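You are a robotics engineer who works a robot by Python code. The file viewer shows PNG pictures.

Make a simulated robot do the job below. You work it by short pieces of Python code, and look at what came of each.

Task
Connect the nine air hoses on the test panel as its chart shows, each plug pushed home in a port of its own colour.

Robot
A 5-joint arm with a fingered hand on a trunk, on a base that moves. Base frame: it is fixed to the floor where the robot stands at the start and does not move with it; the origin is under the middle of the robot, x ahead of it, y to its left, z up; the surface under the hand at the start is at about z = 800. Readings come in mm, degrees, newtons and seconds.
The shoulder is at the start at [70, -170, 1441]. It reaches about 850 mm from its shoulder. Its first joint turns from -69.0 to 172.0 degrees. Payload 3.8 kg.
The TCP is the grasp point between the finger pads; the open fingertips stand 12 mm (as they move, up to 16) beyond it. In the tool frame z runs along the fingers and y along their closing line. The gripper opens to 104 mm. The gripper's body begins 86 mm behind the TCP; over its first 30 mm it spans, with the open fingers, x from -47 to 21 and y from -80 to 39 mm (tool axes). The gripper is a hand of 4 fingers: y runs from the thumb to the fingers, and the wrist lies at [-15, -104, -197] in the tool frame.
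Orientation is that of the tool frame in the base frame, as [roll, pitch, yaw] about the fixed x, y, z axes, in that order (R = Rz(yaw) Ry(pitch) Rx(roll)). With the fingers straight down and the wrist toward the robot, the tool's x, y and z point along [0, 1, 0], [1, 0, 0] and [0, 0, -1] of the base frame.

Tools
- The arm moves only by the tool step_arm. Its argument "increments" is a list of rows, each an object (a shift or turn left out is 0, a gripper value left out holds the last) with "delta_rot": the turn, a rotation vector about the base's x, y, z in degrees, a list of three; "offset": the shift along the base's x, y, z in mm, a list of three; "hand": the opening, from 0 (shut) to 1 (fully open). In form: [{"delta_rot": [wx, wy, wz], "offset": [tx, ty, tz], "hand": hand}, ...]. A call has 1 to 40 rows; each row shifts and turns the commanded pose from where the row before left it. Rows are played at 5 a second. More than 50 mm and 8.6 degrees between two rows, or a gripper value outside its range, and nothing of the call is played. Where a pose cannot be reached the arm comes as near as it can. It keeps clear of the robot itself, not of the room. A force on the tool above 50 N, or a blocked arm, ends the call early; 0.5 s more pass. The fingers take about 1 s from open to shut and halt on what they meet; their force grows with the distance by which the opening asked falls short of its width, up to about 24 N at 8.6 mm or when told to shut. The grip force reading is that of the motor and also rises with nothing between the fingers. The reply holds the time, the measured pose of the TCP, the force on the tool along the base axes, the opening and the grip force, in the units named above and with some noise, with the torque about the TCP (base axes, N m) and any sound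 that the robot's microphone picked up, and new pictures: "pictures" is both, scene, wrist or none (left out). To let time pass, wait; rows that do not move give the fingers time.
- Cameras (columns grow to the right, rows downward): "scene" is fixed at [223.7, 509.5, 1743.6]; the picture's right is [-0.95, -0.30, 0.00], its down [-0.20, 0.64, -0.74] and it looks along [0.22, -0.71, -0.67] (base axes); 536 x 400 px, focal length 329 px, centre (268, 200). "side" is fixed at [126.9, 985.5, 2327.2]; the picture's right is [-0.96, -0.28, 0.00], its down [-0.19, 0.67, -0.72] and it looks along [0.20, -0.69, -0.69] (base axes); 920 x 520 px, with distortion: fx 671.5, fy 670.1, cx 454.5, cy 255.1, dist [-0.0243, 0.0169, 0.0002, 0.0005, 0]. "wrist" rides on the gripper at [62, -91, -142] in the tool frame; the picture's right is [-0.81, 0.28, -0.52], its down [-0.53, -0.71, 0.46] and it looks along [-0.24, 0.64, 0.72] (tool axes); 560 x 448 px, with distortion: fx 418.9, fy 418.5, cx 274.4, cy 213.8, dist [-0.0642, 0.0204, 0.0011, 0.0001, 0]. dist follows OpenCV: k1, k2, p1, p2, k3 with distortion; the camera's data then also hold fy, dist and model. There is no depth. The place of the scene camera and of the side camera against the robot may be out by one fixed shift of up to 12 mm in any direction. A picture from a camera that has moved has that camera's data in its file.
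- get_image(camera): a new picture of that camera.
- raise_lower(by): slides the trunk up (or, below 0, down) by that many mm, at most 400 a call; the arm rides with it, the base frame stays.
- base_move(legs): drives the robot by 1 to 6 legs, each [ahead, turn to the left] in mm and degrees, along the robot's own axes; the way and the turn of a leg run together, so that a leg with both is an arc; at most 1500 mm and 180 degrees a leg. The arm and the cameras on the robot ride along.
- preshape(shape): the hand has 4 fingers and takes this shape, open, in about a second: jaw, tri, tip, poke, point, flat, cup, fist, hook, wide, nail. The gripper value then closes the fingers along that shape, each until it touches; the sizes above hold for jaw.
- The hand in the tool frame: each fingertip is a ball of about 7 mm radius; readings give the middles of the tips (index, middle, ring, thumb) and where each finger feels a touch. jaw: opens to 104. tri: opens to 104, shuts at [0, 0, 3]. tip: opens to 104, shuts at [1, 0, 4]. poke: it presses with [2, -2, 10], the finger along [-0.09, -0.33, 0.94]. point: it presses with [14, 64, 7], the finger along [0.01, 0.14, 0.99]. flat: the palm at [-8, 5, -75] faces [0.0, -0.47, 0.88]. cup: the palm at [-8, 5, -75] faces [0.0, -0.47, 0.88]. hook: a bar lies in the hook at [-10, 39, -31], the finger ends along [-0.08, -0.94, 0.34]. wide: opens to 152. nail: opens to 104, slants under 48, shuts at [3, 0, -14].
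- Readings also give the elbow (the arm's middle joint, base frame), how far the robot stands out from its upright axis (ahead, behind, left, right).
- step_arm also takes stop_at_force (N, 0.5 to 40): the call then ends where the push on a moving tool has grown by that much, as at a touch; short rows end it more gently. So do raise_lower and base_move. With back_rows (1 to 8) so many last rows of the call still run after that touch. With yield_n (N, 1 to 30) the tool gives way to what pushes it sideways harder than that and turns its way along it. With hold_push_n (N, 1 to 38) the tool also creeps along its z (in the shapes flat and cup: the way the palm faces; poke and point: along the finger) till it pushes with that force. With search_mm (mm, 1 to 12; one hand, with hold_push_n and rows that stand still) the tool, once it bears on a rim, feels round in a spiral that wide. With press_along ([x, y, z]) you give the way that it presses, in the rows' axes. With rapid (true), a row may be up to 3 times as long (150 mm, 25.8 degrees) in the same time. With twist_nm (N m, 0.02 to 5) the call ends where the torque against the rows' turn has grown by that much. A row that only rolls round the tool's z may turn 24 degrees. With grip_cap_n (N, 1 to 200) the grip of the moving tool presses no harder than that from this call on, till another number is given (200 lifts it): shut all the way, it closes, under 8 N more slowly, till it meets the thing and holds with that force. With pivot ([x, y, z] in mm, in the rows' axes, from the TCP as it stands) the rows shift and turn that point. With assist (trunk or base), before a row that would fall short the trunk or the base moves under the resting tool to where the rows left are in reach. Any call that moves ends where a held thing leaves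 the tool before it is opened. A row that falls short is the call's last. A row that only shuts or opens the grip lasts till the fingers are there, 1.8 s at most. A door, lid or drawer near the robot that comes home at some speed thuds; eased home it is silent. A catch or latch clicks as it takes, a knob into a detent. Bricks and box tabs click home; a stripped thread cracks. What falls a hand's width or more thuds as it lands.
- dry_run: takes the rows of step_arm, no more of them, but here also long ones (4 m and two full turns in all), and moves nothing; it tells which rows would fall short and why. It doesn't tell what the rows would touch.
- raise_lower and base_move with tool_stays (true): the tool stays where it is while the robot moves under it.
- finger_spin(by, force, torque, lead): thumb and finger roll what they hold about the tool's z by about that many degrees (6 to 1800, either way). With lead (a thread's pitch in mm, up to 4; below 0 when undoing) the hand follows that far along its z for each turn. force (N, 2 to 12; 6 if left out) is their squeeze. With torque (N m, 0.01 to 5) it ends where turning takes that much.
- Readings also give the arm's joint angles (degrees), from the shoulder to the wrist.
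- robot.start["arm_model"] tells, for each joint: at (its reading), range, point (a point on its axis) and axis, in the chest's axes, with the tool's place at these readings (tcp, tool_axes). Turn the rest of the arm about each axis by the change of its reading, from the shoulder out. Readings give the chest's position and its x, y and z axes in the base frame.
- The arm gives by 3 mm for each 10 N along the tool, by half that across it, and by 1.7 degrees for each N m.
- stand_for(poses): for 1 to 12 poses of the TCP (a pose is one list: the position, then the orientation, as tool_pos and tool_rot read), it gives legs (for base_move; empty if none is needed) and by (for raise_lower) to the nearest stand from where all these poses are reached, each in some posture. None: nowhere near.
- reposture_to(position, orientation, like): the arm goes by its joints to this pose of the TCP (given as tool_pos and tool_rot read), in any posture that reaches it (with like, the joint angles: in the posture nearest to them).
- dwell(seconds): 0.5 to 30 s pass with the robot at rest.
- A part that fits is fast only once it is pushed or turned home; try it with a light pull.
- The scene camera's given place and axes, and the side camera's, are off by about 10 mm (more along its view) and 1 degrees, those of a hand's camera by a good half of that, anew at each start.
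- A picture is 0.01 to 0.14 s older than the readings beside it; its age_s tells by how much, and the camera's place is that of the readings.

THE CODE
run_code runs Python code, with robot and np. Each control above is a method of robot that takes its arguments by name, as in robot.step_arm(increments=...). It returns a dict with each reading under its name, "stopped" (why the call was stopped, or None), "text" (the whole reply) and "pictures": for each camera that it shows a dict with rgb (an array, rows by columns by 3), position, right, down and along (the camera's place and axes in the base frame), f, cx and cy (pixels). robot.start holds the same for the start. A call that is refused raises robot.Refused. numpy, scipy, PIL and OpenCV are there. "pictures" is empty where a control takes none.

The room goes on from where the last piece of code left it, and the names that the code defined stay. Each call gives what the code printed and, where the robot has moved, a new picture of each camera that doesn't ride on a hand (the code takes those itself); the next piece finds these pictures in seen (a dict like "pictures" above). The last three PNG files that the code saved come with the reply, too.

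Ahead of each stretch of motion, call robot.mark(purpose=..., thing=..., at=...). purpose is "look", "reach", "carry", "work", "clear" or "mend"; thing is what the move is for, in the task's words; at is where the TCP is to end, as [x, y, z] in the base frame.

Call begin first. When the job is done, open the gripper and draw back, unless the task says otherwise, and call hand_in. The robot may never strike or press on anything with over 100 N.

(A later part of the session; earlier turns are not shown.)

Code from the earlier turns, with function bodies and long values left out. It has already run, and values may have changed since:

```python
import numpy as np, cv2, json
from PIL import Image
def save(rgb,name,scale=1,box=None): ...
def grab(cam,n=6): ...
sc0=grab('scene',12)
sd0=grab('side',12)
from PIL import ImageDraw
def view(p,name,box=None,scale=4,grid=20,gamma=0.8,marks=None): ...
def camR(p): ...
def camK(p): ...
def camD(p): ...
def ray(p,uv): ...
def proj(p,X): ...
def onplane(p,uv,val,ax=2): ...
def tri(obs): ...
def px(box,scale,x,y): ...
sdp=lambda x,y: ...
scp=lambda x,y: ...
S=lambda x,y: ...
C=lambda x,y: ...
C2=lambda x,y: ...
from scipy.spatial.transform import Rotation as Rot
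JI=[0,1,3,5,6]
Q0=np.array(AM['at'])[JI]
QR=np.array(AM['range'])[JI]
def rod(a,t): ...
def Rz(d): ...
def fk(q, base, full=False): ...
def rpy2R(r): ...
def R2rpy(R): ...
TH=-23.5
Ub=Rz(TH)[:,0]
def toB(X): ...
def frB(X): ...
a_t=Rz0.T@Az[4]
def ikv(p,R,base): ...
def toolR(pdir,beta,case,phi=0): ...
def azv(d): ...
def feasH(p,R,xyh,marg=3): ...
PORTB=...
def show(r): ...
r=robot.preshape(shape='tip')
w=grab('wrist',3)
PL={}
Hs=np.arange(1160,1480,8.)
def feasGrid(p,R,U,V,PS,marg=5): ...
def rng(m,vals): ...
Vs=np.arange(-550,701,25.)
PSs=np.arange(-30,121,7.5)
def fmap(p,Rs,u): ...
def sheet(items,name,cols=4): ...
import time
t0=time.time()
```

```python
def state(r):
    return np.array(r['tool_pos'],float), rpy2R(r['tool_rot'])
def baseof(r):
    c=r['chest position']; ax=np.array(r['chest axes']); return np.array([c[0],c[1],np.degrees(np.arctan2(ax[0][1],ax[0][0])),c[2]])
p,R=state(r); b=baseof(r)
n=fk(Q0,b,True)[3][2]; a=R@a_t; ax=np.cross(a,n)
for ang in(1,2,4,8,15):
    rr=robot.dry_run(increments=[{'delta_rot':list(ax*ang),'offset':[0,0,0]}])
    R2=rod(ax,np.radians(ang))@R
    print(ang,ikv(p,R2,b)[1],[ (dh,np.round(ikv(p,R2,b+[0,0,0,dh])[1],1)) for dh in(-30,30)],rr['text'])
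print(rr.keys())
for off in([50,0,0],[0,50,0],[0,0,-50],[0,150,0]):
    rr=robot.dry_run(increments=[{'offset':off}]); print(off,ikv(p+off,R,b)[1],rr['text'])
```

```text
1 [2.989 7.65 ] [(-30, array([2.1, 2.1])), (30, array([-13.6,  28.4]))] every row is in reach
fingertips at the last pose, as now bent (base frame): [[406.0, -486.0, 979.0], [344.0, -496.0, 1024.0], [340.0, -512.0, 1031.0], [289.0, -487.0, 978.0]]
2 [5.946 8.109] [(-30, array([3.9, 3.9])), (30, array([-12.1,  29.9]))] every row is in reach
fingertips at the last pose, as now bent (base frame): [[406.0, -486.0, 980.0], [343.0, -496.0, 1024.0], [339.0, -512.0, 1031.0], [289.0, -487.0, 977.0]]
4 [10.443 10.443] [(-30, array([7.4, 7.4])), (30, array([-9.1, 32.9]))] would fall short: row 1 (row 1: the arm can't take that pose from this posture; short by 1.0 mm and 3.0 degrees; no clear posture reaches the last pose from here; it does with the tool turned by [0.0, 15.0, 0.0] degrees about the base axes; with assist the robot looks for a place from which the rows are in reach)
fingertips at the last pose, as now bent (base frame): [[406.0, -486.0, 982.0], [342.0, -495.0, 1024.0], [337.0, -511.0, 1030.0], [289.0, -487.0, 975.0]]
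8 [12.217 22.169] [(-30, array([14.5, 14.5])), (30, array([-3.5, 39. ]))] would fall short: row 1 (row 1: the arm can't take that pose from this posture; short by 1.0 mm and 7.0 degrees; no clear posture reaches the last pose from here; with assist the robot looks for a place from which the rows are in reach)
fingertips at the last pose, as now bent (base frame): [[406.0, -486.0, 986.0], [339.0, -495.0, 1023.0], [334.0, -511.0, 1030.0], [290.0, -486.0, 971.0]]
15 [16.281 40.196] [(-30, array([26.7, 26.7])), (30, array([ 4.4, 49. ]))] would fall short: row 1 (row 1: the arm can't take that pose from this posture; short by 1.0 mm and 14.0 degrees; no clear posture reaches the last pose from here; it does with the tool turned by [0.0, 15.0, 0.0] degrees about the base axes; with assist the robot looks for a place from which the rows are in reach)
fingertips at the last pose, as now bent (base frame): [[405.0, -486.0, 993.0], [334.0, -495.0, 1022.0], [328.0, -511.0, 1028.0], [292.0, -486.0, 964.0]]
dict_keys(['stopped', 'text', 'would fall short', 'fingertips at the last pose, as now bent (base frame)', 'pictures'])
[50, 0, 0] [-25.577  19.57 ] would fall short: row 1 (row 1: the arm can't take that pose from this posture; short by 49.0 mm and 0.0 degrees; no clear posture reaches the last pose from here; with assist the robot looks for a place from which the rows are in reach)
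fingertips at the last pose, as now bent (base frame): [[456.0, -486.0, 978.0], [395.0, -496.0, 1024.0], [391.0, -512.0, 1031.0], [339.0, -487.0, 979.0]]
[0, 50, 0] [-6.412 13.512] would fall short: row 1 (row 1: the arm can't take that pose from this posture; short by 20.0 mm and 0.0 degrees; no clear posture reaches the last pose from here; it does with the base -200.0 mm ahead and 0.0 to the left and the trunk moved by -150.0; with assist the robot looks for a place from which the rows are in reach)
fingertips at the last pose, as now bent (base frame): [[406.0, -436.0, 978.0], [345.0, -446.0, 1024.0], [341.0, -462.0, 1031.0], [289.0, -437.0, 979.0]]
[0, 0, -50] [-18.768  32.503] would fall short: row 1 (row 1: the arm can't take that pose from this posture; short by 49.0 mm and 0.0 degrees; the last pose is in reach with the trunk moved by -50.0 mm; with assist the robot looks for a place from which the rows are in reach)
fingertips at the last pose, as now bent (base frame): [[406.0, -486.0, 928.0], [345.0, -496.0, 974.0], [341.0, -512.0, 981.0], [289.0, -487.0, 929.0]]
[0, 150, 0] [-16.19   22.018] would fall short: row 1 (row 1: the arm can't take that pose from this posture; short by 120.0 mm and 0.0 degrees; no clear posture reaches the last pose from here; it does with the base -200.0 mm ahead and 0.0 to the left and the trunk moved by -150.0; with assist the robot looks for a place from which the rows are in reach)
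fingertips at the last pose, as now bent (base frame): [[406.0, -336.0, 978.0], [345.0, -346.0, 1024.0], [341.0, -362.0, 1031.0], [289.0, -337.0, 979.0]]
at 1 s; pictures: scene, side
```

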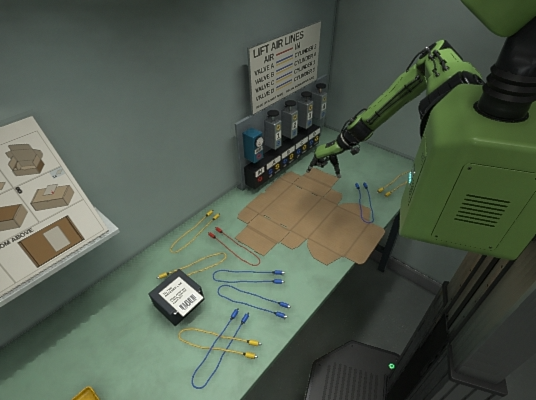

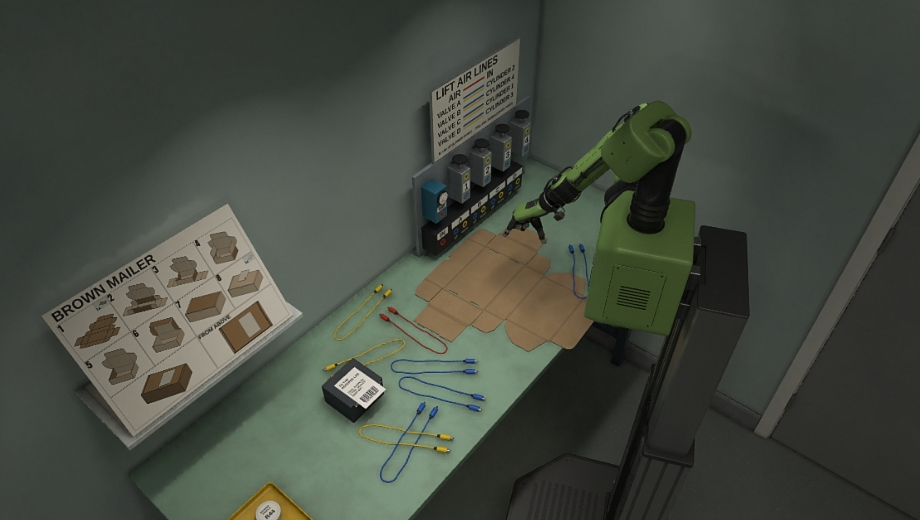

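```python
def onU(p,uv,u):
    d=ray(p,uv); t=(u-p['position']@Ub)/(d@Ub); return toB(p['position']+t*d)
print('mailer top right',onU(sd0,(228,204),845),onU(sc0,(33,116),845))
print('mailer top left',onU(sd0,(42,315),845))
for u in(850,800,750,700,650): print(u,'shelf right front',onU(sd0,(302,314),u),onU(sc0,(118,231),u),'left',onU(sd0,(130,448),u))
for z in (860,880,900): print(z,'printer top',[toB(onplane(sd0,sdp(*a),z)) for a in((237,485),(68,640),(225,755),(395,595),(418,657),(307,765))])
print('printer bottom',[toB(onplane(sd0,sdp(*a),800)) for a in((242,838),(85,718),(407,678))])
print('cardboard',[toB(onplane(sd0,a,802)).round() for a in((414,293),(413,320),(451,341),(528,351),(568,348),(590,323),(481,228),(520,224),(547,238))])
view(sd0,'a.png',(30,190,420,520),3,grid=20,gamma=0.6)
```

```text
mailer top right [ 845.     392.439 1378.589] [ 845.     390.997 1388.423]
mailer top left [ 845.     816.974 1378.729]
850 shelf right front [850.    271.931 897.787] [850.    324.797 950.024] left [850.    813.662 888.066]
800 shelf right front [800.    302.219 961.227] [800.    338.455 996.815] left [800.    819.907 951.938]
750 shelf right front [ 750.     332.506 1024.666] [ 750.     352.113 1043.605] left [ 750.     826.152 1015.809]
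700 shelf right front [ 700.     362.794 1088.106] [ 700.     365.771 1090.395] left [ 700.     832.396 1079.68 ]
650 shelf right front [ 650.     393.081 1151.546] [ 650.     379.429 1137.185] left [ 650.     838.641 1143.551]
860 printer top [array([653.423, 270.151, 860.   ]), array([648.699, 386.405, 860.   ]), array([544.587, 383.182, 860.   ]), array([547.098, 267.587, 860.   ]), array([513.675, 286.323, 860.   ]), array([511.46 , 362.592, 860.   ])]
880 printer top [array([640.746, 279.478, 880.   ]), array([636.086, 394.147, 880.   ]), array([533.393, 390.968, 880.   ]), array([535.869, 276.949, 880.   ]), array([502.902, 295.429, 880.   ]), array([500.718, 370.659, 880.   ])]
900 printer top [array([628.068, 288.805, 900.   ]), array([623.473, 401.889, 900.   ]), array([522.199, 398.754, 900.   ]), array([524.641, 286.311, 900.   ]), array([492.13 , 304.536, 900.   ]), array([489.976, 378.725, 900.   ])]
printer bottom [array([538.532, 386.872, 800.   ]), array([645.941, 388.901, 800.   ]), array([541.536, 271.408, 800.   ])]
cardboard [array([725., -53., 802.]), array([653.,  30., 802.]), array([515.,  19., 802.]), array([323., -94., 802.]), array([ 241., -176.,  802.]), array([ 242., -297.,  802.]), array([ 753., -424.,  802.]), array([ 662., -527.,  802.]), array([ 551., -527.,  802.])]
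at 1 s; pictures: a.png
```

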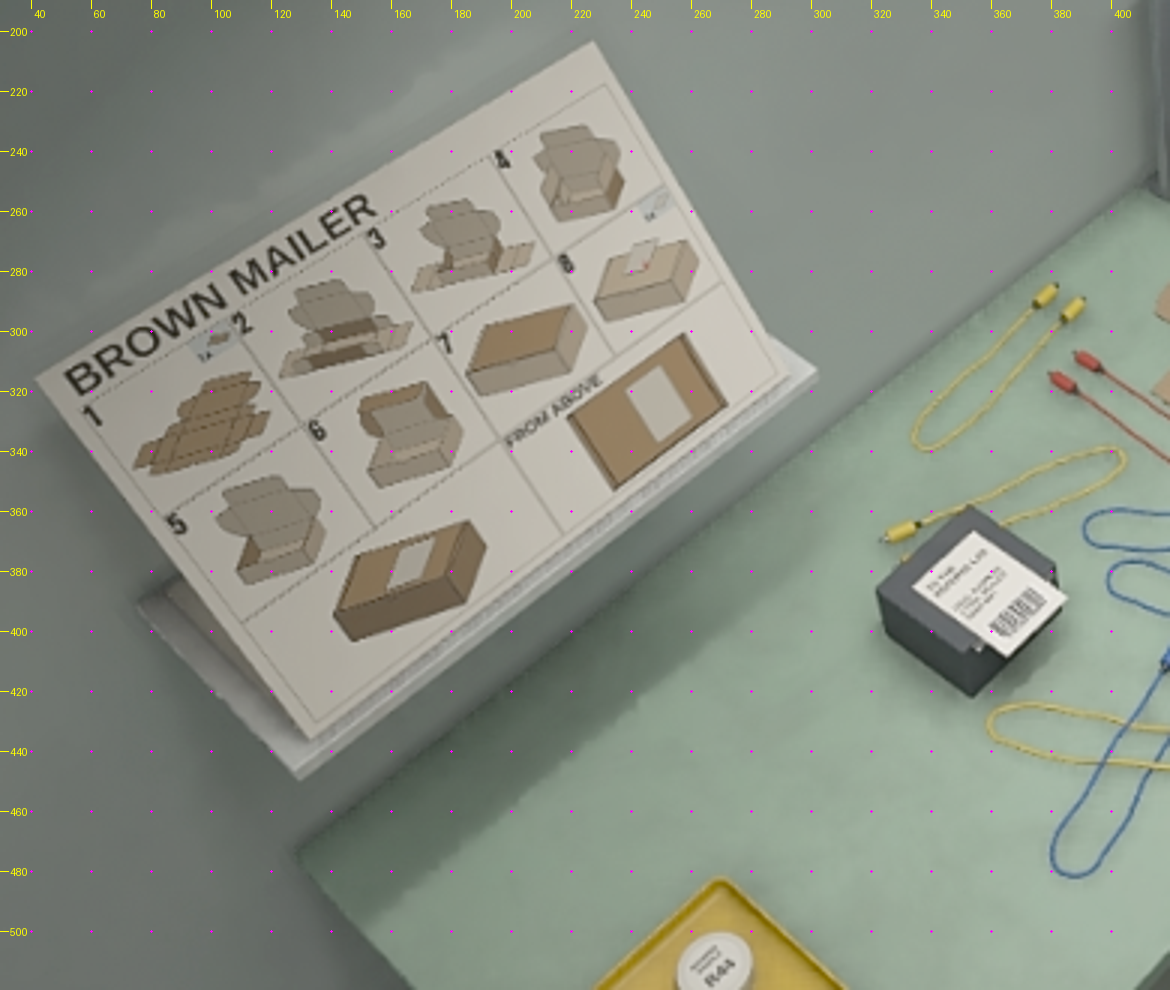

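```python
RB=Rz(TH)
LAST={'r':r}
def cur(r=None):
    r=r or LAST['r']
    p,R=state(r); b=baseof(r); bb=toB([b[0],b[1],0])
    return dict(p=toB(p),R=RB.T@R,q=np.array(r['joint angles'],float)[JI],b=np.array([bb[0],bb[1],b[2]-TH,b[3]]))
def rv(R): return Rot.from_matrix(R).as_rotvec()
HS=np.array([[4,24,-25,9],[8,32,-72,14],[3,-32,-35,11],[6,-45,-75,19],[-10,10,-38,9],[-27,8,-45,9],[-28,28,-60,11],[-10,30,-55,10],
 [-12,10,-92,33],[-12,-25,-115,36],[-15,-62,-145,39],[-15,-104,-197,46],[66,-101,-153,22],[62,-91,-142,14]],float)
BOX={'bench':([243,-900,740],[860,850,801]),'wall':([852,-2000,0],[2000,2000,3000]),'rwall':([-2000,-2000,0],[2000,-880,3000]),
'panel':([743,-715,800],[860,-185,1112]),'knobs':([748,-715,800],[860,-300,1150]),'chart':([795,-730,800],[860,-170,1420]),'gauge':([729,-252,1030],[760,-202,1090]),
'printer':([510,265,800],[652,392,868]),'shelf':([688,358,1075],[860,850,1400]),'tray':([280,600,800],[560,850,850])}
def sdist(C,skip=()):
    best=np.full(len(C),1e9); who=np.array(['']*len(C),dtype=object)
    for k,(lo,hi) in BOX.items():
        if k in skip: continue
        d=np.maximum(np.array(lo)-C[:,:3],C[:,:3]-np.array(hi)); dd=np.linalg.norm(np.maximum(d,0),axis=1)+np.minimum(d.max(1),0)-C[:,3]
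        m=dd<best; best[m]=dd[m]; who[m]=k
    return best,who
def spheres(q,b):
    p,R,P,A=fk(q,b,True)
    h=np.c_[p+HS[:,:3]@R.T,HS[:,3]]
    fa=np.array([[*(P[3]+(P[2]-P[3])*t),46+18*t] for t in(0.2,0.4,0.6,0.8,1.0)]); ua=np.array([[*(P[2]+(P[1]-P[2])*t),60] for t in(0.3,0.6)])
    return h,np.r_[fa,ua],p,R
def clearance(q,b):
    h,a,p,R=spheres(q,b); d1,w1=sdist(h); d2,w2=sdist(a); d3,w3=sdist(np.array([[*p,12]]))
    # self: forearm/hand against chest and mast
    C=np.r_[h,a[:5]]; L=(C[:,:3]-[b[0],b[1],b[3]])@Rz(b[2]); ds=1e9
    for lo,hi in(([-110,-105,-235],[115,105,350]),([-272,-100,-1500],[-110,100,120])):
        d=np.maximum(np.array(lo)-L,L-np.array(hi)); ds=min(ds,(np.linalg.norm(np.maximum(d,0),axis=1)-C[:,3]).min())
    return dict(hand=d1.min(),hw=(w1[d1.argmin()],int(d1.argmin())),arm=d2.min(),aw=w2[d2.argmin()],tcp=d3[0],self=ds)
def jac(q,b):
    p,R,P,A=fk(q,b,True); return p,R,np.r_[np.cross(A,p-P).T,A.T]
def ikn(p,Rd,b,q,Wr=None,it=30):
    """exact position, orientation as near as it can (Wr weights the rotation error, per rad)"""
    q=np.array(q,float); Wr=np.eye(3) if Wr is None else Wr
    for i in range(it):
        pc,Rc,J=jac(q,b); e=np.r_[(p-pc),8*Wr@rv(Rd@Rc.T)]; Jw=np.r_[J[:3],8*Wr@J[3:]]
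        dq=np.linalg.solve(Jw.T@Jw+1e-3*np.eye(5),Jw.T@e); m=np.abs(dq).max()
        if m>0.25: dq*=0.25/m
        q=np.clip(q+np.degrees(dq),QR[:,0]+1,QR[:,1]-1)
        if m<1e-5: break
    pc,Rc=fk(q,b); return q,np.linalg.norm(p-pc),np.degrees(rv(Rc@Rd.T))
def nullvec(q,b):
    """constraint: c[:3].dp(mm) + c[3:].drot(deg) = 0, |c[3:]|=1"""
    p,R,J=jac(q,b); J=J.copy(); J[3:]*=180/np.pi
    c=np.linalg.svd(J.T)[2][-1]; return c/np.linalg.norm(c[3:])
def arc(s,leg):
    d,t=leg; th=np.radians(s[2]); tr=np.radians(t); k=d*np.sinc(tr/2/np.pi)
    return np.array([s[0]+k*np.cos(th+tr/2),s[1]+k*np.sin(th+tr/2),s[2]+t])
def standok(s):
    s=np.asarray(s); c=np.cos(np.radians(s[...,2])); n=np.sin(np.radians(s[...,2])); ok=s[...,1]>-520
    for x,y in((-272,100),(-272,-100),(-110,100),(-110,-100)): ok=ok&(s[...,0]+c*x-n*y<205)
    return ok&(s[...,0]>-300)&(s[...,1]<640)&(s[...,0]<190)
def cands(p,Rs,stands,marg=8):
    """for every stand the best (cost,H,q,index of R); Rs = list of (R,cost)"""
    g=np.concatenate([np.repeat(stands[:,None,:],len(Hs),1),np.tile(Hs[None,:,None],(len(stands),1,1))],-1)
    best=np.full(len(stands),np.inf); Hb=np.zeros(len(stands)); Qb=np.zeros((len(stands),5)); Ib=np.zeros(len(stands),int)
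    for i,(R,c0) in enumerate(Rs):
        Q,E,OK=ikv(p,R,g); OK=OK&((Q>QR[:,0]+marg)&(Q<QR[:,1]-marg)).all(-1)&(Q[...,2]>28)
        c=OK[...,1:]&OK[...,:-1]&(E[...,1:]*E[...,:-1]<=0)
        sl=abs(E[...,1:]-E[...,:-1])/8
        cost=np.where(c,c0+3*np.maximum(sl-0.08,0)/0.1+np.maximum(0,18-abs(Q[...,1:,1]-90))*0.1,np.inf)
        cc=cost.transpose(1,0,2).reshape(len(stands),-1); j=cc.argmin(1); m=cc[np.arange(len(stands)),j]; up=m<best
        br,h=np.divmod(j,len(Hs)-1); ar=np.arange(len(stands))
        best[up]=m[up]; Hb[up]=Hs[h[up]]+4; Qb[up]=Q[br,ar,h][up]; Ib[up]=i
    return best,Hb,Qb,Ib
def graspRs(az,case,betas=(52,)): return [(toolR(azv(az),b,case,ph),abs(ph)*0.15+abs(b-52)*0.05) for b in betas for ph in(-3,0,3)]
def insRs(case,beta=52,phis=range(-10,36,5)): return [(toolR([1,0,0],beta,case,ph*(3-2*case)),abs(ph-10)*0.03) for ph in phis]
G=np.stack(np.meshgrid(np.arange(-100,181,20.),np.arange(-200,501,25.),np.arange(10,96,4.),indexing='ij'),-1).reshape(-1,3); G=G[standok(G)]
res=[cands(PL['Ra'][0],graspRs(1,1),G),cands(np.array([725,*PORTB['IN']]),insRs(1),G),cands(PL['Rb'][0],graspRs(1,1),G),cands(np.array([725,*PORTB['AIR']]),insRs(1),G)]
tot=sum(x[0] for x in res)+0.004*sum(abs(res[i][1]-res[i+1][1]) for i in range(3))+0.003*np.hypot(G[:,0],G[:,1])
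for j in np.argsort(tot)[:12]: print(G[j],round(tot[j],2),[(x[1][j],x[3][j],x[2][j].round()) for x in res])
```

```text
[140. 325.  70.] 4.48 [(np.float64(1372.0), np.int64(1), array([ -58.,   46.,   76.,  -57., -157.])), (np.float64(1340.0), np.int64(1), array([160., 135.,  42., -29.,  -5.])), (np.float64(1380.0), np.int64(1), array([ -53.,   45.,   79.,  -63., -160.])), (np.float64(1452.0), np.int64(1), array([160., 135.,  42., -29.,  -5.]))]
[120. 325.  74.] 4.54 [(np.float64(1396.0), np.int64(1), array([ -52.,   42.,   64.,  -50., -159.])), (np.float64(1316.0), np.int64(0), array([154., 136.,  39., -24.,  -2.])), (np.float64(1404.0), np.int64(1), array([ -49.,   41.,   66.,  -55., -161.])), (np.float64(1428.0), np.int64(0), array([154., 136.,  39., -24.,  -2.]))]
[140. 350.  66.] 5.0 [(np.float64(1364.0), np.int64(1), array([ -58.,   48.,   77.,  -56., -158.])), (np.float64(1340.0), np.int64(1), array([158., 133.,  35., -26.,  -6.])), (np.float64(1364.0), np.int64(1), array([ -56.,   49.,   81.,  -62., -160.])), (np.float64(1452.0), np.int64(1), array([158., 133.,  35., -26.,  -7.]))]
[120. 300.  74.] 5.24 [(np.float64(1404.0), np.int64(1), array([ -49.,   41.,   65.,  -53., -161.])), (np.float64(1356.0), np.int64(1), array([155., 138.,  34., -23.,   1.])), (np.float64(1404.0), np.int64(1), array([ -47.,   42.,   69.,  -59., -162.])), (np.float64(1212.0), np.int64(8), array([120., 132.,  41., -85.,  45.]))]
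[140. 300.  70.] 5.65 [(np.float64(1380.0), np.int64(1), array([ -54.,   45.,   77.,  -61., -160.])), (np.float64(1380.0), np.int64(2), array([159., 137.,  36., -28.,  -2.])), (np.float64(1380.0), np.int64(1), array([ -51.,   45.,   81.,  -66., -162.])), (np.float64(1180.0), np.int64(9), array([120., 129.,  46., -96.,  46.]))]
[120. 300.  78.] 6.05 [(np.float64(1412.0), np.int64(1), array([ -50.,   39.,   60.,  -50., -159.])), (np.float64(1188.0), np.int64(7), array([124., 138.,  33., -69.,  39.])), (np.float64(1420.0), np.int64(1), array([ -46.,   39.,   62.,  -55., -161.])), (np.float64(1220.0), np.int64(7), array([120., 136.,  41., -81.,  43.]))]
[160. 475.  10.] 8.08 [(np.float64(1196.0), np.int64(1), array([ -6.,  49., 101., -74., 127.])), (np.float64(1316.0), np.int64(0), array([ 15.,  53.,  35., -23., 109.])), (np.float64(1188.0), np.int64(2), array([ -5.,  46., 106., -79., 126.])), (np.float64(1428.0), np.int64(0), array([ 15.,  53.,  35., -23., 109.]))]
[180. 475.  22.] 8.09 [(np.float64(1284.0), np.int64(2), array([-31.,  58.,  93., -59., 158.])), (np.float64(1332.0), np.int64(0), array([-14.,  62.,  35., -17., 141.])), (np.float64(1260.0), np.int64(2), array([-31.,  60., 101., -68., 159.])), (np.float64(1444.0), np.int64(0), array([-15.,  62.,  36., -17., 141.]))]
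[160. 450.  26.] 8.18 [(np.float64(1292.0), np.int64(2), array([-30.,  57.,  91., -60., 160.])), (np.float64(1324.0), np.int64(0), array([-26.,  65.,  43., -23., 154.])), (np.float64(1268.0), np.int64(2), array([-30.,  58., 100., -69., 160.])), (np.float64(1436.0), np.int64(0), array([-26.,  65.,  43., -23., 154.]))]
[180. 475.  18.] 8.33 [(np.float64(1268.0), np.int64(2), array([-24.,  56.,  95., -62., 150.])), (np.float64(1332.0), np.int64(0), array([ -6.,  60.,  37., -19., 132.])), (np.float64(1244.0), np.int64(2), array([-24.,  56., 103., -71., 149.])), (np.float64(1444.0), np.int64(0), array([ -6.,  60.,  37., -19., 132.]))]
[180. 475.  10.] 8.48 [(np.float64(1204.0), np.int64(1), array([-11.,  51., 104., -73., 132.])), (np.float64(1324.0), np.int64(0), array([  8.,  54.,  40., -24., 115.])), (np.float64(1164.0), np.int64(1), array([ -8.,  51., 113., -84., 130.])), (np.float64(1436.0), np.int64(0), array([  8.,  55.,  41., -24., 115.]))]
[120. 450.  14.] 8.52 [(np.float64(1188.0), np.int64(1), array([ -2.,  49.,  98., -76., 127.])), (np.float64(1300.0), np.int64(0), array([ 14.,  55.,  37., -27., 112.])), (np.float64(1180.0), np.int64(2), array([ -0.,  46., 103., -82., 126.])), (np.float64(1412.0), np.int64(0), array([ 14.,  55.,  38., -28., 112.]))]
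at 1 s; pictures: none, as the robot has not moved
```

```python
def cands(p,Rs,stands,marg=8,q1max=76):
    g=np.concatenate([np.repeat(stands[:,None,:],len(Hs),1),np.tile(Hs[None,:,None],(len(stands),1,1))],-1)
    best=np.full(len(stands),np.inf); Hb=np.zeros(len(stands)); Qb=np.zeros((len(stands),5)); Ib=np.zeros(len(stands),int); ar=np.arange(len(stands))
    for i,(R,c0) in enumerate(Rs):
        Q,E,OK=ikv(p,R,g); Q=Q[0];E=E[0]; OK=OK[0]&((Q>QR[:,0]+marg)&(Q<QR[:,1]-marg)).all(-1)&(Q[...,2]>30)&(Q[...,1]<q1max)
        c=OK[...,1:]&OK[...,:-1]&(E[...,1:]*E[...,:-1]<=0)
        sl=abs(E[...,1:]-E[...,:-1])/8
        cost=np.where(c,c0+2*np.maximum(sl-0.08,0)/0.1+np.maximum(0,abs(Q[:,1:,4])-130)*0.02+np.maximum(0,45-Q[:,1:,2])*0.03,np.inf)
        h=cost.argmin(1); m=cost[ar,h]; up=m<best
        best[up]=m[up]; Hb[up]=Hs[h[up]]+4; Qb[up]=Q[ar,h][up]; Ib[up]=i
    return best,Hb,Qb,Ib
def biarc(s0,s1,n=25):
    """cheapest two-leg drive (arcs) from s0 to each s1; returns cost, legs"""
    s1=np.atleast_2d(s1); dth=s1[:,2]-s0[2]; t1=np.linspace(-100,100,2*n+1)[None,:]+0*dth[:,None]; t1=np.concatenate([t1,dth[:,None],dth[:,None]/2+0.01],1); t2=dth[:,None]-t1
    a1=np.radians(s0[2]+t1/2); a2=np.radians(s0[2]+t1+t2/2); dx=(s1[:,0]-s0[0])[:,None]; dy=(s1[:,1]-s0[1])[:,None]
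    det=np.sin(a2-a1); det=np.where(abs(det)<1e-4,1e-4,det)
    k1=(dx*np.sin(a2)-dy*np.cos(a2))/det; k2=(-dx*np.sin(a1)+dy*np.cos(a1))/det
    d1=k1/np.sinc(t1/360); d2=k2/np.sinc(t2/360)
    cost=(np.hypot(d1,t1*6)+np.hypot(d2,t2*6))/300
    mid=np.stack([s0[0]+k1*np.cos(a1),s0[1]+k1*np.sin(a1),s0[2]+t1],-1); cost=np.where(standok(mid),cost,np.inf)
    j=cost.argmin(1); ar=np.arange(len(s1))
    return cost[ar,j],np.stack([d1[ar,j],t1[ar,j],d2[ar,j],t2[ar,j]],-1)
G=np.stack(np.meshgrid(np.arange(-200,181,25.),np.arange(-500,626,25.),np.arange(-10,116,5.),indexing='ij'),-1).reshape(-1,3); G=G[standok(G)]; print(len(G))
c=cur(); print(c)
def chain(tasks,s0,H0,q0,top=3,keep=400):
    """tasks: list of cands results over G"""
    states=[(0,np.array(s0),H0,np.array(q0),[])]
    for t in tasks:
        ok=np.where(np.isfinite(t[0]))[0]
        if not len(ok): print('none'); return
        best=np.full(len(ok),np.inf); arg=np.zeros(len(ok),int); LG=np.zeros((len(ok),4))
        for i,(c0,s,H,q,path) in enumerate(states):
            cb,lg=biarc(s,G[ok],10); same=(abs(G[ok]-s).max(1)<1e-6); cb=np.where(same,0,cb+0.5); lg[same]=0
            cc=c0+cb+t[0][ok]+abs(t[1][ok]-H)/300+np.abs(t[2][ok]-q).max(1)/100
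            m=cc<best; best[m]=cc[m]; arg[m]=i; LG[m]=lg[m]
        o=np.argsort(best)[:keep]
        states=[(best[j],G[ok[j]],t[1][ok[j]],t[2][ok[j]],states[arg[j]][4]+[(G[ok[j]],t[1][ok[j]],t[2][ok[j]].round(),t[3][ok[j]],LG[j].round())]) for j in o]
    for s in states[:top]:
        print('cost',round(s[0],2))
        for x in s[4]: print('    ',x[0],x[1],x[2],x[3],'legs',x[4])
    return states
t0=time.time()
for case in(1,2):
    print('case',case)
    T=[cands(PL['Ra'][0],graspRs(1,case),G),cands(np.array([725,*PORTB['IN']]),insRs(case),G),cands(PL['Rb'][0],graspRs(1,case),G),cands(np.array([725,*PORTB['AIR']]),insRs(case),G)]
    chain(T,c['b'][:3],c['b'][3],c['q'],keep=200)
print(time.time()-t0)
```

```text
17112
{'p': array([ 514.225, -308.653,  981.   ]), 'R': array([[-0.399,  0.917,  0.   ],
       [ 0.917,  0.399,  0.   ],
       [ 0.   ,  0.   , -1.   ]]), 'q': array([-53. ,  86.6,  97.4,  -7.4,  86.6]), 'b': array([   0.431,    0.514,   23.5  , 1441.5  ])}
case 1
cost 9.23
     [-25. -25.  65.] 1180.0 [   7.   51.   82. -105.  153.] 1 legs [-16.  20. -21.  22.]
     [-100. -125.   45.] 1196.0 [ 28.  47.  71. -91. 131.] 4 legs [-39. -10. -86. -10.]
     [-75. -75.  75.] 1164.0 [ 17.  54.  62. -99. 151.] 1 legs [15. 15. 41. 15.]
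     [-100. -125.   45.] 1164.0 [  43.   52.   77. -106.  119.] 4 legs [-41. -15. -15. -15.]
cost 9.29
     [-25. -25.  65.] 1180.0 [   7.   51.   82. -105.  153.] 1 legs [-16.  20. -21.  22.]
     [-100. -125.   45.] 1196.0 [ 28.  47.  71. -91. 131.] 4 legs [-39. -10. -86. -10.]
     [-75. -75.  75.] 1164.0 [ 17.  54.  62. -99. 151.] 1 legs [15. 15. 41. 15.]
     [-125. -175.   55.] 1172.0 [  38.   59.   70. -104.  123.] 3 legs [-39. -10. -74. -10.]
cost 9.32
     [-25.   0.  60.] 1164.0 [   9.   49.   86. -106.  150.] 2 legs [-62.  18.  43.  18.]
     [-100.  -75.   40.] 1164.0 [ 32.  47.  72. -91. 124.] 4 legs [  -0.  -10. -106.  -10.]
     [-75. -25.  70.] 1164.0 [ 14.  53.  67. -99. 149.] 1 legs [-4. 15. 59. 15.]
     [-125. -100.   45.] 1172.0 [ 45.  53.  69. -99. 117.] 4 legs [-37. -12. -54. -13.]
case 2
cost 8.18
     [  50. -275.   90.] 1380.0 [-18.  49.  56.  -6.  15.] 1 legs [ 124.   60. -372.    6.]
     [  50. -500.   90.] 1436.0 [-29.  56.  67. -13.  25.] 3 legs [ 0.  0. -0.  0.]
     [  50. -250.   90.] 1348.0 [-22.  53.  65. -11.  21.] 1 legs [-0.  0.  0.  0.]
     [  25. -475.   75.] 1460.0 [-23.  61.  79.  -8.  25.] 0 legs [-148.   -7.  -79.   -8.]
cost 8.36
     [  25. -250.   90.] 1372.0 [-20.  51.  53.  -1.  19.] 1 legs [ 113.   50. -337.   16.]
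     [  25. -500.   90.] 1396.0 [-36.  65.  70. -12.  36.] 3 legs [ 0.  0. -0.  0.]
     [  25. -225.   90.] 1348.0 [-24.  55.  60.  -5.  23.] 1 legs [-0.  0.  0.  0.]
     [   0. -450.   75.] 1468.0 [-23.  61.  71.  -1.  26.] 0 legs [-148.   -7.  -79.   -8.]
cost 8.43
     [  25. -250.   90.] 1372.0 [-20.  51.  53.  -1.  19.] 1 legs [ 113.   50. -337.   16.]
     [  25. -500.   90.] 1396.0 [-36.  65.  70. -12.  36.] 3 legs [ 0.  0. -0.  0.]
     [  25. -225.   90.] 1348.0 [-24.  55.  60.  -5.  23.] 1 legs [-0.  0.  0.  0.]
     [   0. -475.   80.] 1468.0 [-28.  65.  72.  -6.  31.] 1 legs [ -90.   -5. -162.   -5.]
86.84888052940369
at 1 s; pictures: none, as the robot has not moved
```

```python
def biarc(s0,s1,n=25):
    s1=np.atleast_2d(s1); dth=s1[:,2]-s0[2]; t1=np.linspace(-100,100,2*n+1)[None,:]+0*dth[:,None]; t1=np.concatenate([t1,dth[:,None],0*dth[:,None],dth[:,None]/2+0.01],1); t2=dth[:,None]-t1
    a1=np.radians(s0[2]+t1/2); a2=np.radians(s0[2]+t1+t2/2); dx=(s1[:,0]-s0[0])[:,None]; dy=(s1[:,1]-s0[1])[:,None]
    det=np.sin(a2-a1); sing=abs(det)<1e-3; det=np.where(sing,1,det)
    k1=(dx*np.sin(a2)-dy*np.cos(a2))/det; k2=(-dx*np.sin(a1)+dy*np.cos(a1))/det
    al=dx*np.cos(a1)+dy*np.sin(a1); la=-dx*np.sin(a1)+dy*np.cos(a1)
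    k1=np.where(sing,np.where(abs(la)<3,al/2,1e5),k1); k2=np.where(sing,al/2,k2)
    d1=k1/np.sinc(t1/360); d2=k2/np.sinc(t2/360)
    cost=(np.hypot(d1,t1*6)+np.hypot(d2,t2*6))/300+0.3*(d1*d2<0)
    mid=np.stack([s0[0]+k1*np.cos(a1),s0[1]+k1*np.sin(a1),s0[2]+t1],-1); cost=np.where(standok(mid),cost,np.inf)
    j=cost.argmin(1); ar=np.arange(len(s1))
    return cost[ar,j],np.stack([d1[ar,j],t1[ar,j],d2[ar,j],t2[ar,j]],-1)
def sweep(q,b,legs,verbose=False):
    s=np.array(b[:3]); worst=(1e9,)
    for lg in legs:
        for f in np.linspace(0,1,13):
            ss=arc(s,(lg[0]*f,lg[1]*f)); bb=np.r_[ss,b[3]]; cl=clearance(q,bb); m=min(cl['hand'],cl['arm'],cl['tcp'])
            if not standok(ss): print('stand bad',ss)
            if verbose: print(ss.round(),fk(q,bb)[0].round(),round(m))
            if m<worst[0]: worst=(round(m),ss.round(),cl)
        s=arc(s,lg)
    return s,worst
for tgt in([25,-250,90],[0,-230,90],[0,-200,85],[-25,-180,85]):
    cb,lg=biarc(c['b'][:3],np.array(tgt,float),50); legs=lg[0].reshape(2,2); print(tgt,cb,legs.ravel(),sweep(c['q'],c['b'],legs))
    x=cands(PL['Ra'][0],[(toolR(azv(1),48,2,0),0)],np.array([tgt],float)); print(x)
    if np.isfinite(x[0][0]): print(nullvec(x[2][0],np.r_[tgt,x[1][0]]),clearance(x[2][0],np.r_[tgt,x[1][0]]))
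```

```text
[25, -250, 90] [2.428] [  -1.288   78.    -251.141  -11.5  ] (array([  25., -250.,   90.]), (101, array([-0., -0., 82.]), {'hand': np.float64(129.34937137587428), 'hw': ('printer', 0), 'arm': np.float64(224.08079090134984), 'aw': 'shelf', 'tcp': np.float64(101.3485730821219), 'self': np.float64(327.1843009018893)}))
(array([inf]), array([0.]), array([[0., 0., 0., 0., 0.]]), array([0]))
[0, -230, 90] [2.096] [  -0.831   66.5   -229.858    0.   ] (array([  -0., -230.,   90.]), (101, array([ 0., -0., 84.]), {'hand': np.float64(129.34937137587428), 'hw': ('printer', 0), 'arm': np.float64(210.15187491201098), 'aw': 'shelf', 'tcp': np.float64(101.3485730821219), 'self': np.float64(327.1843009018891)}))
(array([inf]), array([0.]), array([[0., 0., 0., 0., 0.]]), array([0]))
[0, -200, 85] [2.135] [  -2.729   72.    -198.594  -10.5  ] (array([  -0., -200.,   85.]), (101, array([-1., -1., 84.]), {'hand': np.float64(129.34937137587428), 'hw': ('printer', 0), 'arm': np.float64(216.69244621310398), 'aw': 'shelf', 'tcp': np.float64(101.3485730821219), 'self': np.float64(327.1843009018892)}))
(array([0.071]), array([1380.]), array([[-15.211,  48.628,  46.187,   5.737,   8.751]]), array([0]))
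[-0.118 -0.068  0.056  0.484 -0.807 -0.34 ] {'hand': np.float64(16.834765973492836), 'hw': ('bench', 0), 'arm': np.float64(145.7454200511107), 'aw': 'gauge', 'tcp': np.float64(-2.088743629243254), 'self': np.float64(255.0132418165876)}
[-25, -180, 85] [1.733] [  -1.742   56.    -180.926    5.5  ] (array([ -25., -180.,   85.]), (102, array([-1., -1., 80.]), {'hand': np.float64(129.34937137587428), 'hw': ('printer', 0), 'arm': np.float64(240.80909658286075), 'aw': 'shelf', 'tcp': np.float64(101.9994069118308), 'self': np.float64(327.1843009018892)}))
(array([0.541]), array([1356.]), array([[-19.042,  52.91 ,  46.061,   8.252,  13.956]]), array([0]))
[-0.14  -0.079  0.077  0.514 -0.803 -0.302] {'hand': np.float64(17.3107554367308), 'hw': ('bench', 0), 'arm': np.float64(148.53030884451584), 'aw': 'gauge', 'tcp': np.float64(-1.5927197698529199), 'self': np.float64(271.05366673609495)}
at 1 s; pictures: none, as the robot has not moved
```

```python
LOG=[]; VIEWS=[]
def rec(r):
    LAST['r']=r; LOG.append({k:v for k,v in r.items() if k not in('pictures','text')}); return r
def brief(r):
    c=cur(r); pm,Rm=fk(c['q'],c['b'])
    print('t',r['time_s'],'stopped:',r['stopped'],'| p',c['p'].round(1),'q',c['q'],'b',c['b'].round(1),'| F',toB(r['ft_force']).round(1),'w',r['gripper_width'],'g',r['grasp_force'],'| fk err',(c['p']-pm).round(1),np.degrees(rv(c['R']@Rm.T)).round(1))
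    ex={k:v for k,v in r.items() if k not in ('stopped','time_s','tool_pos','tool_rot','ft_force','ft_torque','gripper_width','grasp_force','joint angles','chest position','robot x, y, heading','pictures','text','shape','elbow','trunk travel left (down, up)','stands out','chest axes','fingertips')}
    if ex: print('   ',ex)
def snap(n=3,name='w.png',scale=2,grid=50):
    w=grab('wrist',n); w['r']=LOG[-1]; VIEWS.append(w)
    if name: view(w,name,None,scale,grid=grid)
    return w
rec(r); w['r']=LOG[-1]; VIEWS.append(w)
def drive(legs):
    r=rec(robot.base_move(legs=[[float(a),float(b)] for a,b in legs])); brief(r); return r
legs=[[20,61.5],[-215,0]]; print(sweep(c['q'],c['b'],legs))
robot.mark(purpose='reach',thing='red air hose plug',at=list(frB(PL['Ra'][0])))
r=drive(legs); print(r['text']); print({k:v for k,v in r['pictures']['scene'].items() if k!='rgb'})
w=snap()
```

```text
(array([  -7.176, -198.204,   85.   ]), (101, array([11., 14., 80.]), {'hand': np.float64(113.36799656768889), 'hw': ('shelf', 8), 'arm': np.float64(219.1058026065326), 'aw': 'shelf', 'tcp': np.float64(101.3485730821219), 'self': np.float64(327.18430090188923)}))
t 5.4 stopped: None | p [510.3 103.5 980.8] q [-53.   86.6  97.3  -7.3  86.6] b [  -8.1 -196.8   84.7 1439.9] | F [-0.6 -0.5 -0.8] w 103.8 g 0.1 | fk err [ 1.5 -1.1  1.1] [-0.1  0.   0. ]
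time_s: 5.4
tool_pos: [509.2, -108.6, 980.8]
tool_rot: [-179.9, 0.0, 151.2]
ft_force: [-0.7, -0.2, -0.8]
ft_torque: [0.0, 0.04, -0.03]
gripper_width: 103.8
grasp_force: 0.1
shape: tip
fingertips: [[-0.3, 57.9, 2.0], [-8.8, -3.6, -47.1], [-25.7, -6.4, -55.1], [-0.3, -60.3, 1.8]]
joint angles: [-53.0, 86.6, 0.0, 97.3, 0.0, -7.3, 86.6]
elbow: [392.5, -359.3, 1404.3]
trunk travel left (down, up): [-894.0, 46.0]
robot x, y, heading: [-87.3, -180.3, 61.1]
stands out: [417.0, 272.0, 309.0, 575.0]
chest position: [-85.9, -177.3, 1439.9]
chest axes: [[0.482, 0.8761, -0.002], [-0.8761, 0.482, 0.0004], [0.0013, 0.0016, 1.0]]
{'position': array([ 223.7,  509.5, 1743.6]), 'right': array([-0.954, -0.299,  0.   ]), 'down': array([-0.2  ,  0.638, -0.743]), 'along': array([ 0.222, -0.709, -0.669]), 'f': 329.2, 'cx': 268.0, 'cy': 200.0, 'age_s': 0.035}
at 5 s; pictures: scene, side, w.png
```

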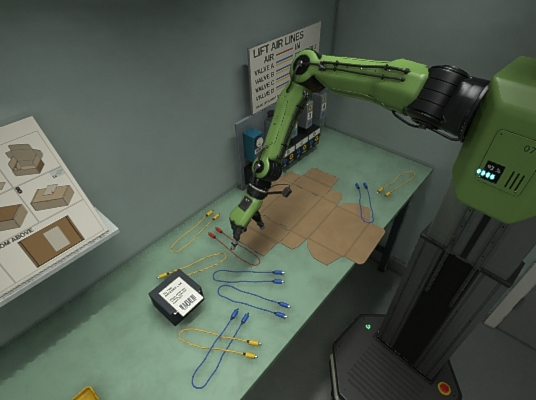

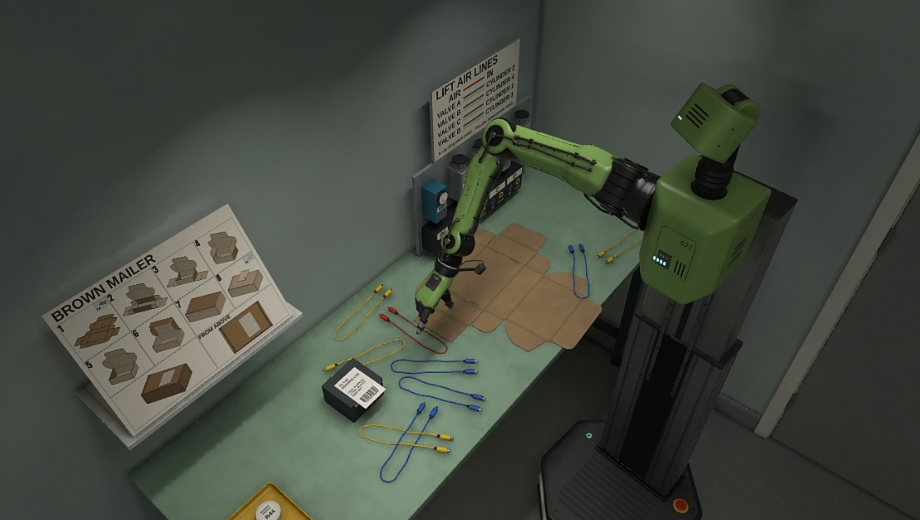

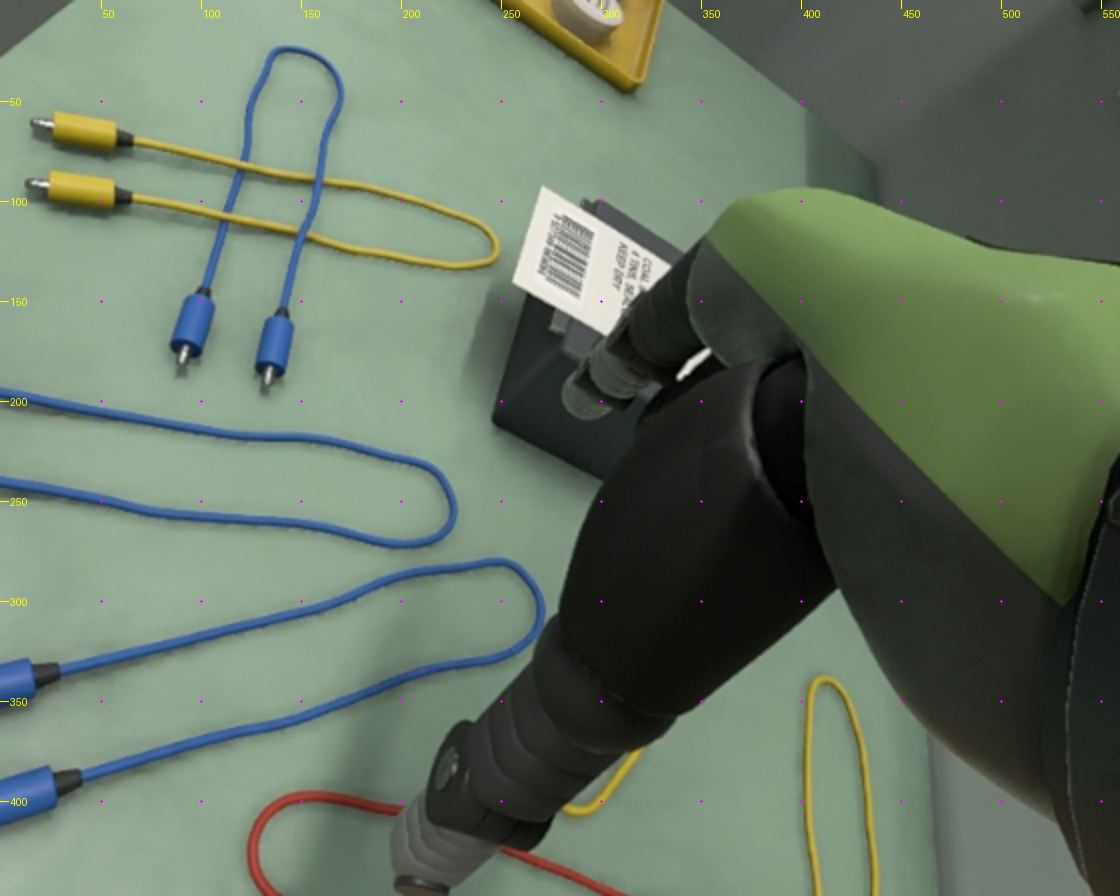

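```python
def model_off(c):
    pm,Rm=fk(c['q'],c['b']); return c['p']-pm, c['R']@Rm.T
def solveH(p,R,s,Hn):
    hs=np.arange(1130,1486,1.); Q,E,OK=ikv(p,R,np.c_[np.tile(s[:3],(len(hs),1)),hs]); out=[]
    for br in(0,1):
        for j in np.where(OK[br,1:]&OK[br,:-1]&(E[br,1:]*E[br,:-1]<=0))[0]: out.append((hs[j],Q[br,j],br))
    out.sort(key=lambda x:abs(x[0]-Hn)+1000*x[2]); return out
def bez(ctrl,n=200):
    from math import comb
    ctrl=np.array(ctrl,float); t=np.linspace(0,1,n)[:,None]; m=len(ctrl)-1
    return sum(comb(m,i)*t**i*(1-t)**(m-i)*ctrl[i] for i in range(m+1))
def line_q(p0,R0_,p1,R1_,b,q,Wr=None,n=None):
    n=n or max(4,int(np.linalg.norm(p1-p0)/3)); out=[]; w=rv(R1_@R0_.T)
    for t in np.linspace(0,1,n+1)[1:]:
        q,e,er=ikn(p0+(p1-p0)*t,Rot.from_rotvec(w*t).as_matrix()@R0_,b,q,Wr); out.append(q)
    return np.array(out)
def resample(qs,b,vmax=40,v0=14,v1=8,acc=9):
    qs=np.array(qs); PR=[fk(q,b) for q in qs]
    ds=[max(np.linalg.norm(PR[i+1][0]-PR[i][0]),np.degrees(np.linalg.norm(rv(PR[i+1][1]@PR[i][1].T)))*5.8,np.abs(qs[i+1]-qs[i]).max()*4.5,1e-6) for i in range(len(qs)-1)]
    s=np.r_[0,np.cumsum(ds)]; L=s[-1]
    for n in range(1,200):
        st=np.minimum(vmax,np.minimum(v0+acc*np.arange(n),v1+acc*np.arange(n)[::-1]))
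        if st.sum()>=L: break
    ss=np.cumsum(st)*L/st.sum()
    return np.array([[np.interp(x,s,qs[:,j]) for j in range(5)] for x in ss])
def mkrows(q0,qs,b,hand=None,h0=None):
    rows=[]; p,R=fk(q0,b)
    for i,q in enumerate(qs):
        p2,R2=fk(q,b); row={'offset':[round(float(x),3) for x in frB(p2-p)],'delta_rot':[round(float(x),3) for x in frB(np.degrees(rv(R2@R.T)))]}
        if hand is not None: row['hand']=float(hand if h0 is None else h0+(hand-h0)*min(1,(i+1)/max(1,0.7*len(qs))))
        rows.append(row); p,R=p2,R2
    return rows
def check(qs,b):
    cl=[clearance(q,b) for q in qs]; o={}
    for k,wk in(('hand','hw'),('arm','aw'),('tcp',None),('self',None)):
        j=int(np.argmin([x[k] for x in cl])); o[k]=(round(cl[j][k]),j,cl[j][wk] if wk else '')
    o['lim']=round(min((qs-QR[:,0]).min(),(QR[:,1]-qs).min())); o['n']=len(qs); return o
def dry(rows):
    t=robot.dry_run(increments=rows)['text'].split('\n')[0]; return t
def play(rows,**kw):
    r=rec(robot.step_arm(increments=rows,**kw)); brief(r); return r
def trunk(H):
    r=rec(robot.raise_lower(by=float(H-cur()['b'][3]))); brief(r); return r
c=cur(); pg=PL['Ra'][0].copy(); Rg=toolR(azv(1),48,2,0)
sol=solveH(pg,Rg,c['b'],1400); print(sol)
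H=sol[0][0]; b=c['b'].copy(); b[3]=H
ph=pg+[-15,0,75]; qh,e,er=ikn(ph,Rg,b,sol[0][1]); print(qh,e,er)
qs=resample(bez([c['q'],qh]),b); print(check(qs,b)); print(np.array([fk(q,b)[0] for q in qs]).round())
print(dry(mkrows(c['q'],qs,b,0.3,1.0)))
```

```text
[(np.float64(1365.0), array([-16.322,  50.298,  47.474,   5.397,  10.4  ]), 0)]
[-38.892  69.122  73.801 -11.902  36.619] 0.0277485851928123 [-5.671  3.814 -1.107]
{'hand': (88, 9, ('bench', 0)), 'arm': (145, 9, 'gauge'), 'tcp': (70, 9, ''), 'self': (317, 9, ''), 'lim': 14, 'n': 10}
[[520. 104. 904.]
 [538. 103. 903.]
 [563. 100. 902.]
 [594.  93. 900.]
 [625.  84. 898.]
 [653.  71. 894.]
 [676.  57. 890.]
 [691.  46. 887.]
 [701.  38. 884.]
 [705.  34. 883.]]
every row is in reach
at 5 s; pictures: scene, side
```

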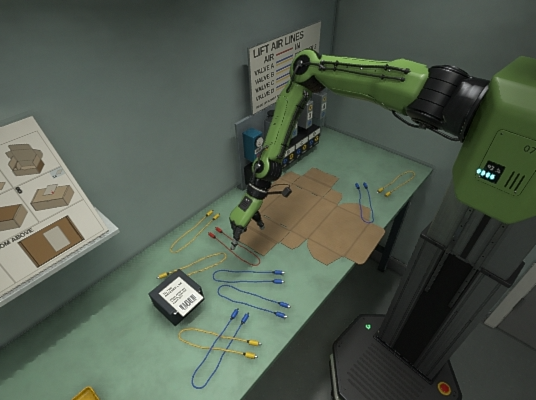

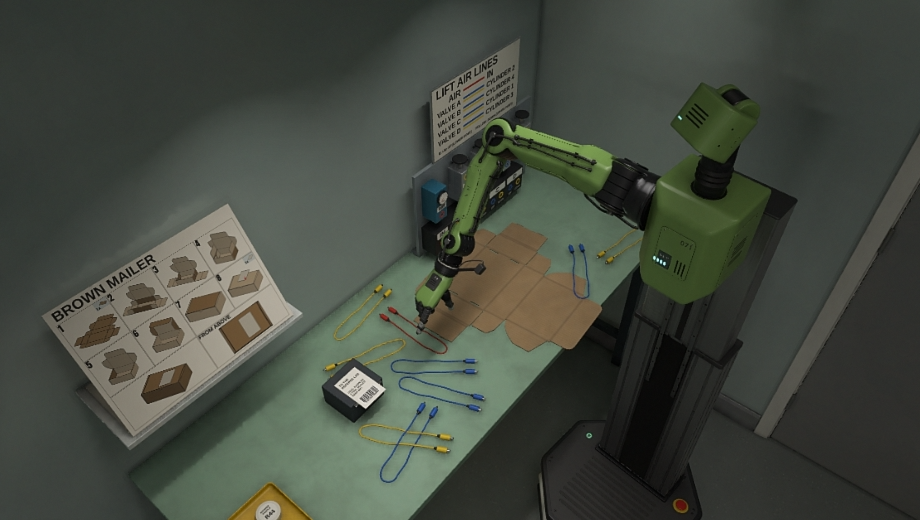

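```python
qh,e,er=ikn(pg+[-6,0,25],Rg,b,sol[0][1]); print(qh,er)
qs=resample(bez([c['q'],qh]),c['b']); print(check(qs,c['b']))
rows=mkrows(c['q'],qs,c['b'],0.28,1.0); print(dry(rows))
r=play(rows); print(r['fingertips']); w=snap()
```

```text
[-24.12   55.536  58.08   -0.69   18.321] [-1.347  1.634  0.388]
{'hand': (114, 10, ('bench', 0)), 'arm': (142, 9, 'gauge'), 'tcp': (95, 10, ''), 'self': (280, 10, ''), 'lim': 14, 'n': 11}
every row is in reach
t 8.2 stopped: None | p [712.7  32.4 908.9] q [-24.2  55.6  58.5  -1.2  18.4] b [  -8.  -199.3   84.7 1440.1] | F [ 1.7  0.2 -0.4] w 26.7 g 0.0 | fk err [-0.2 -1.   0.3] [-0.  0.  0.]
    {"joints allow a turn about the tool's z of": [0.0, 0.0]}
[[-0.2, 20.6, 3.1], [-8.3, -3.8, -47.2], [-25.7, -6.4, -55.1], [0.5, -22.3, 2.3]]
at 8 s; pictures: scene, side, w.png
```

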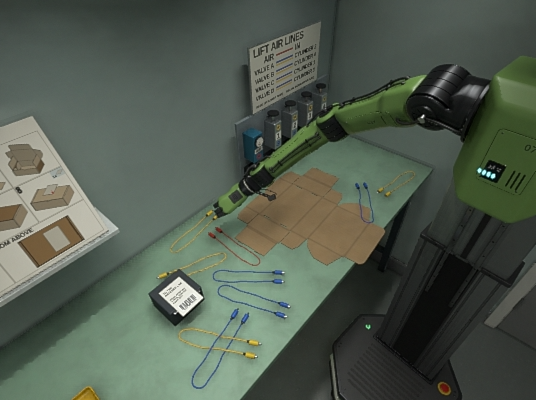

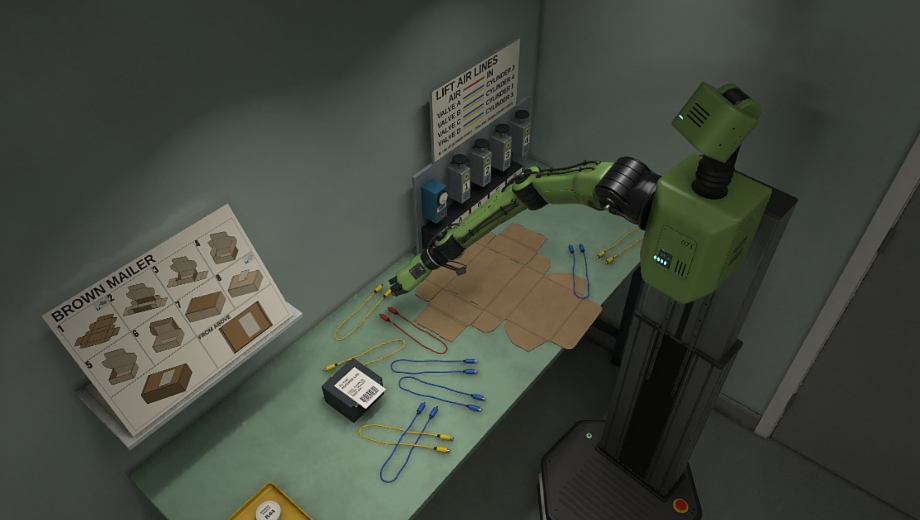

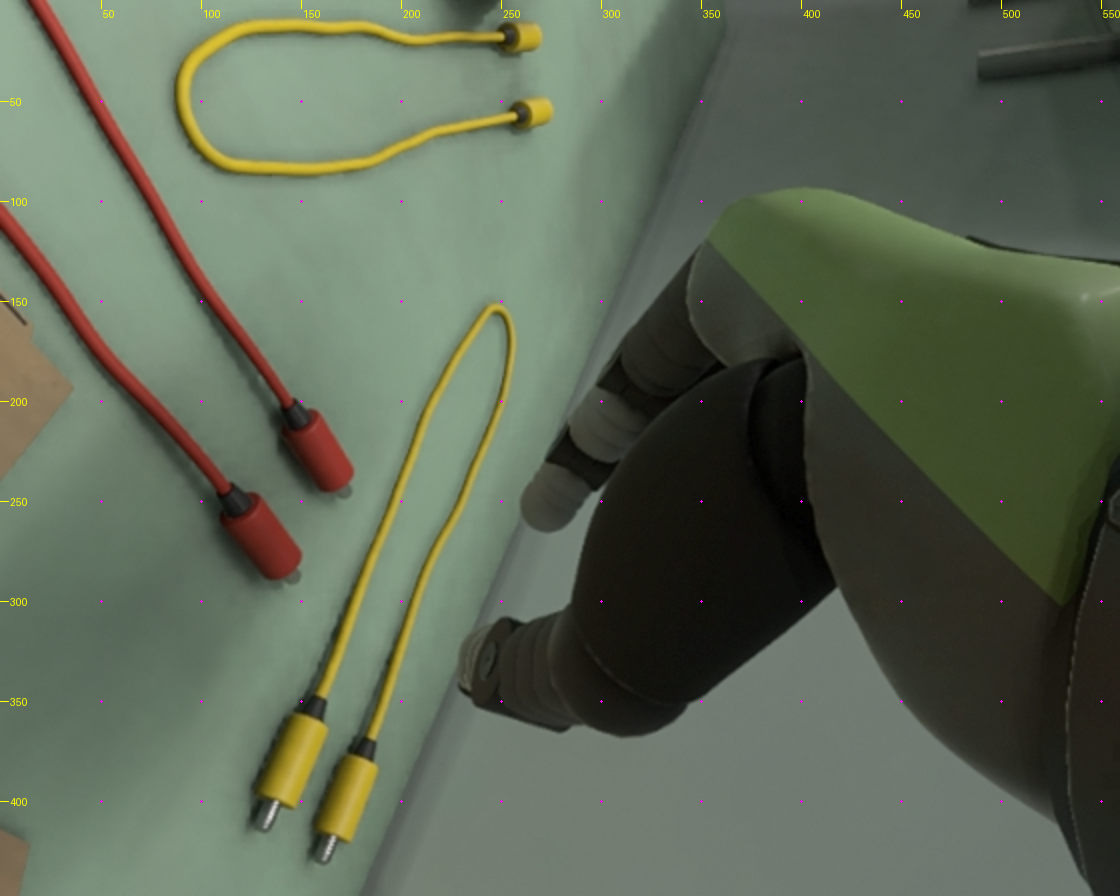

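```python
r=trunk(1372); print(r['fingertips']); w=snap()
view(VIEWS[2],'a.png',(90,190,210,440),5,grid=10,gamma=0.7)
```

```text
t 9.6 stopped: None | p [713.9  32.2 841. ] q [-24.   55.4  58.2  -1.   18.2] b [  -7.9 -199.2   84.7 1373.5] | F [0. 0. 0.] w 26.7 g 0.0 | fk err [ 1.  -0.9  0.1] [-0.  0.  0.]
[[-0.2, 20.6, 3.1], [-8.3, -3.8, -47.2], [-25.7, -6.4, -55.1], [0.5, -22.3, 2.3]]
at 10 s; pictures: scene, side, w.png, a.png
```

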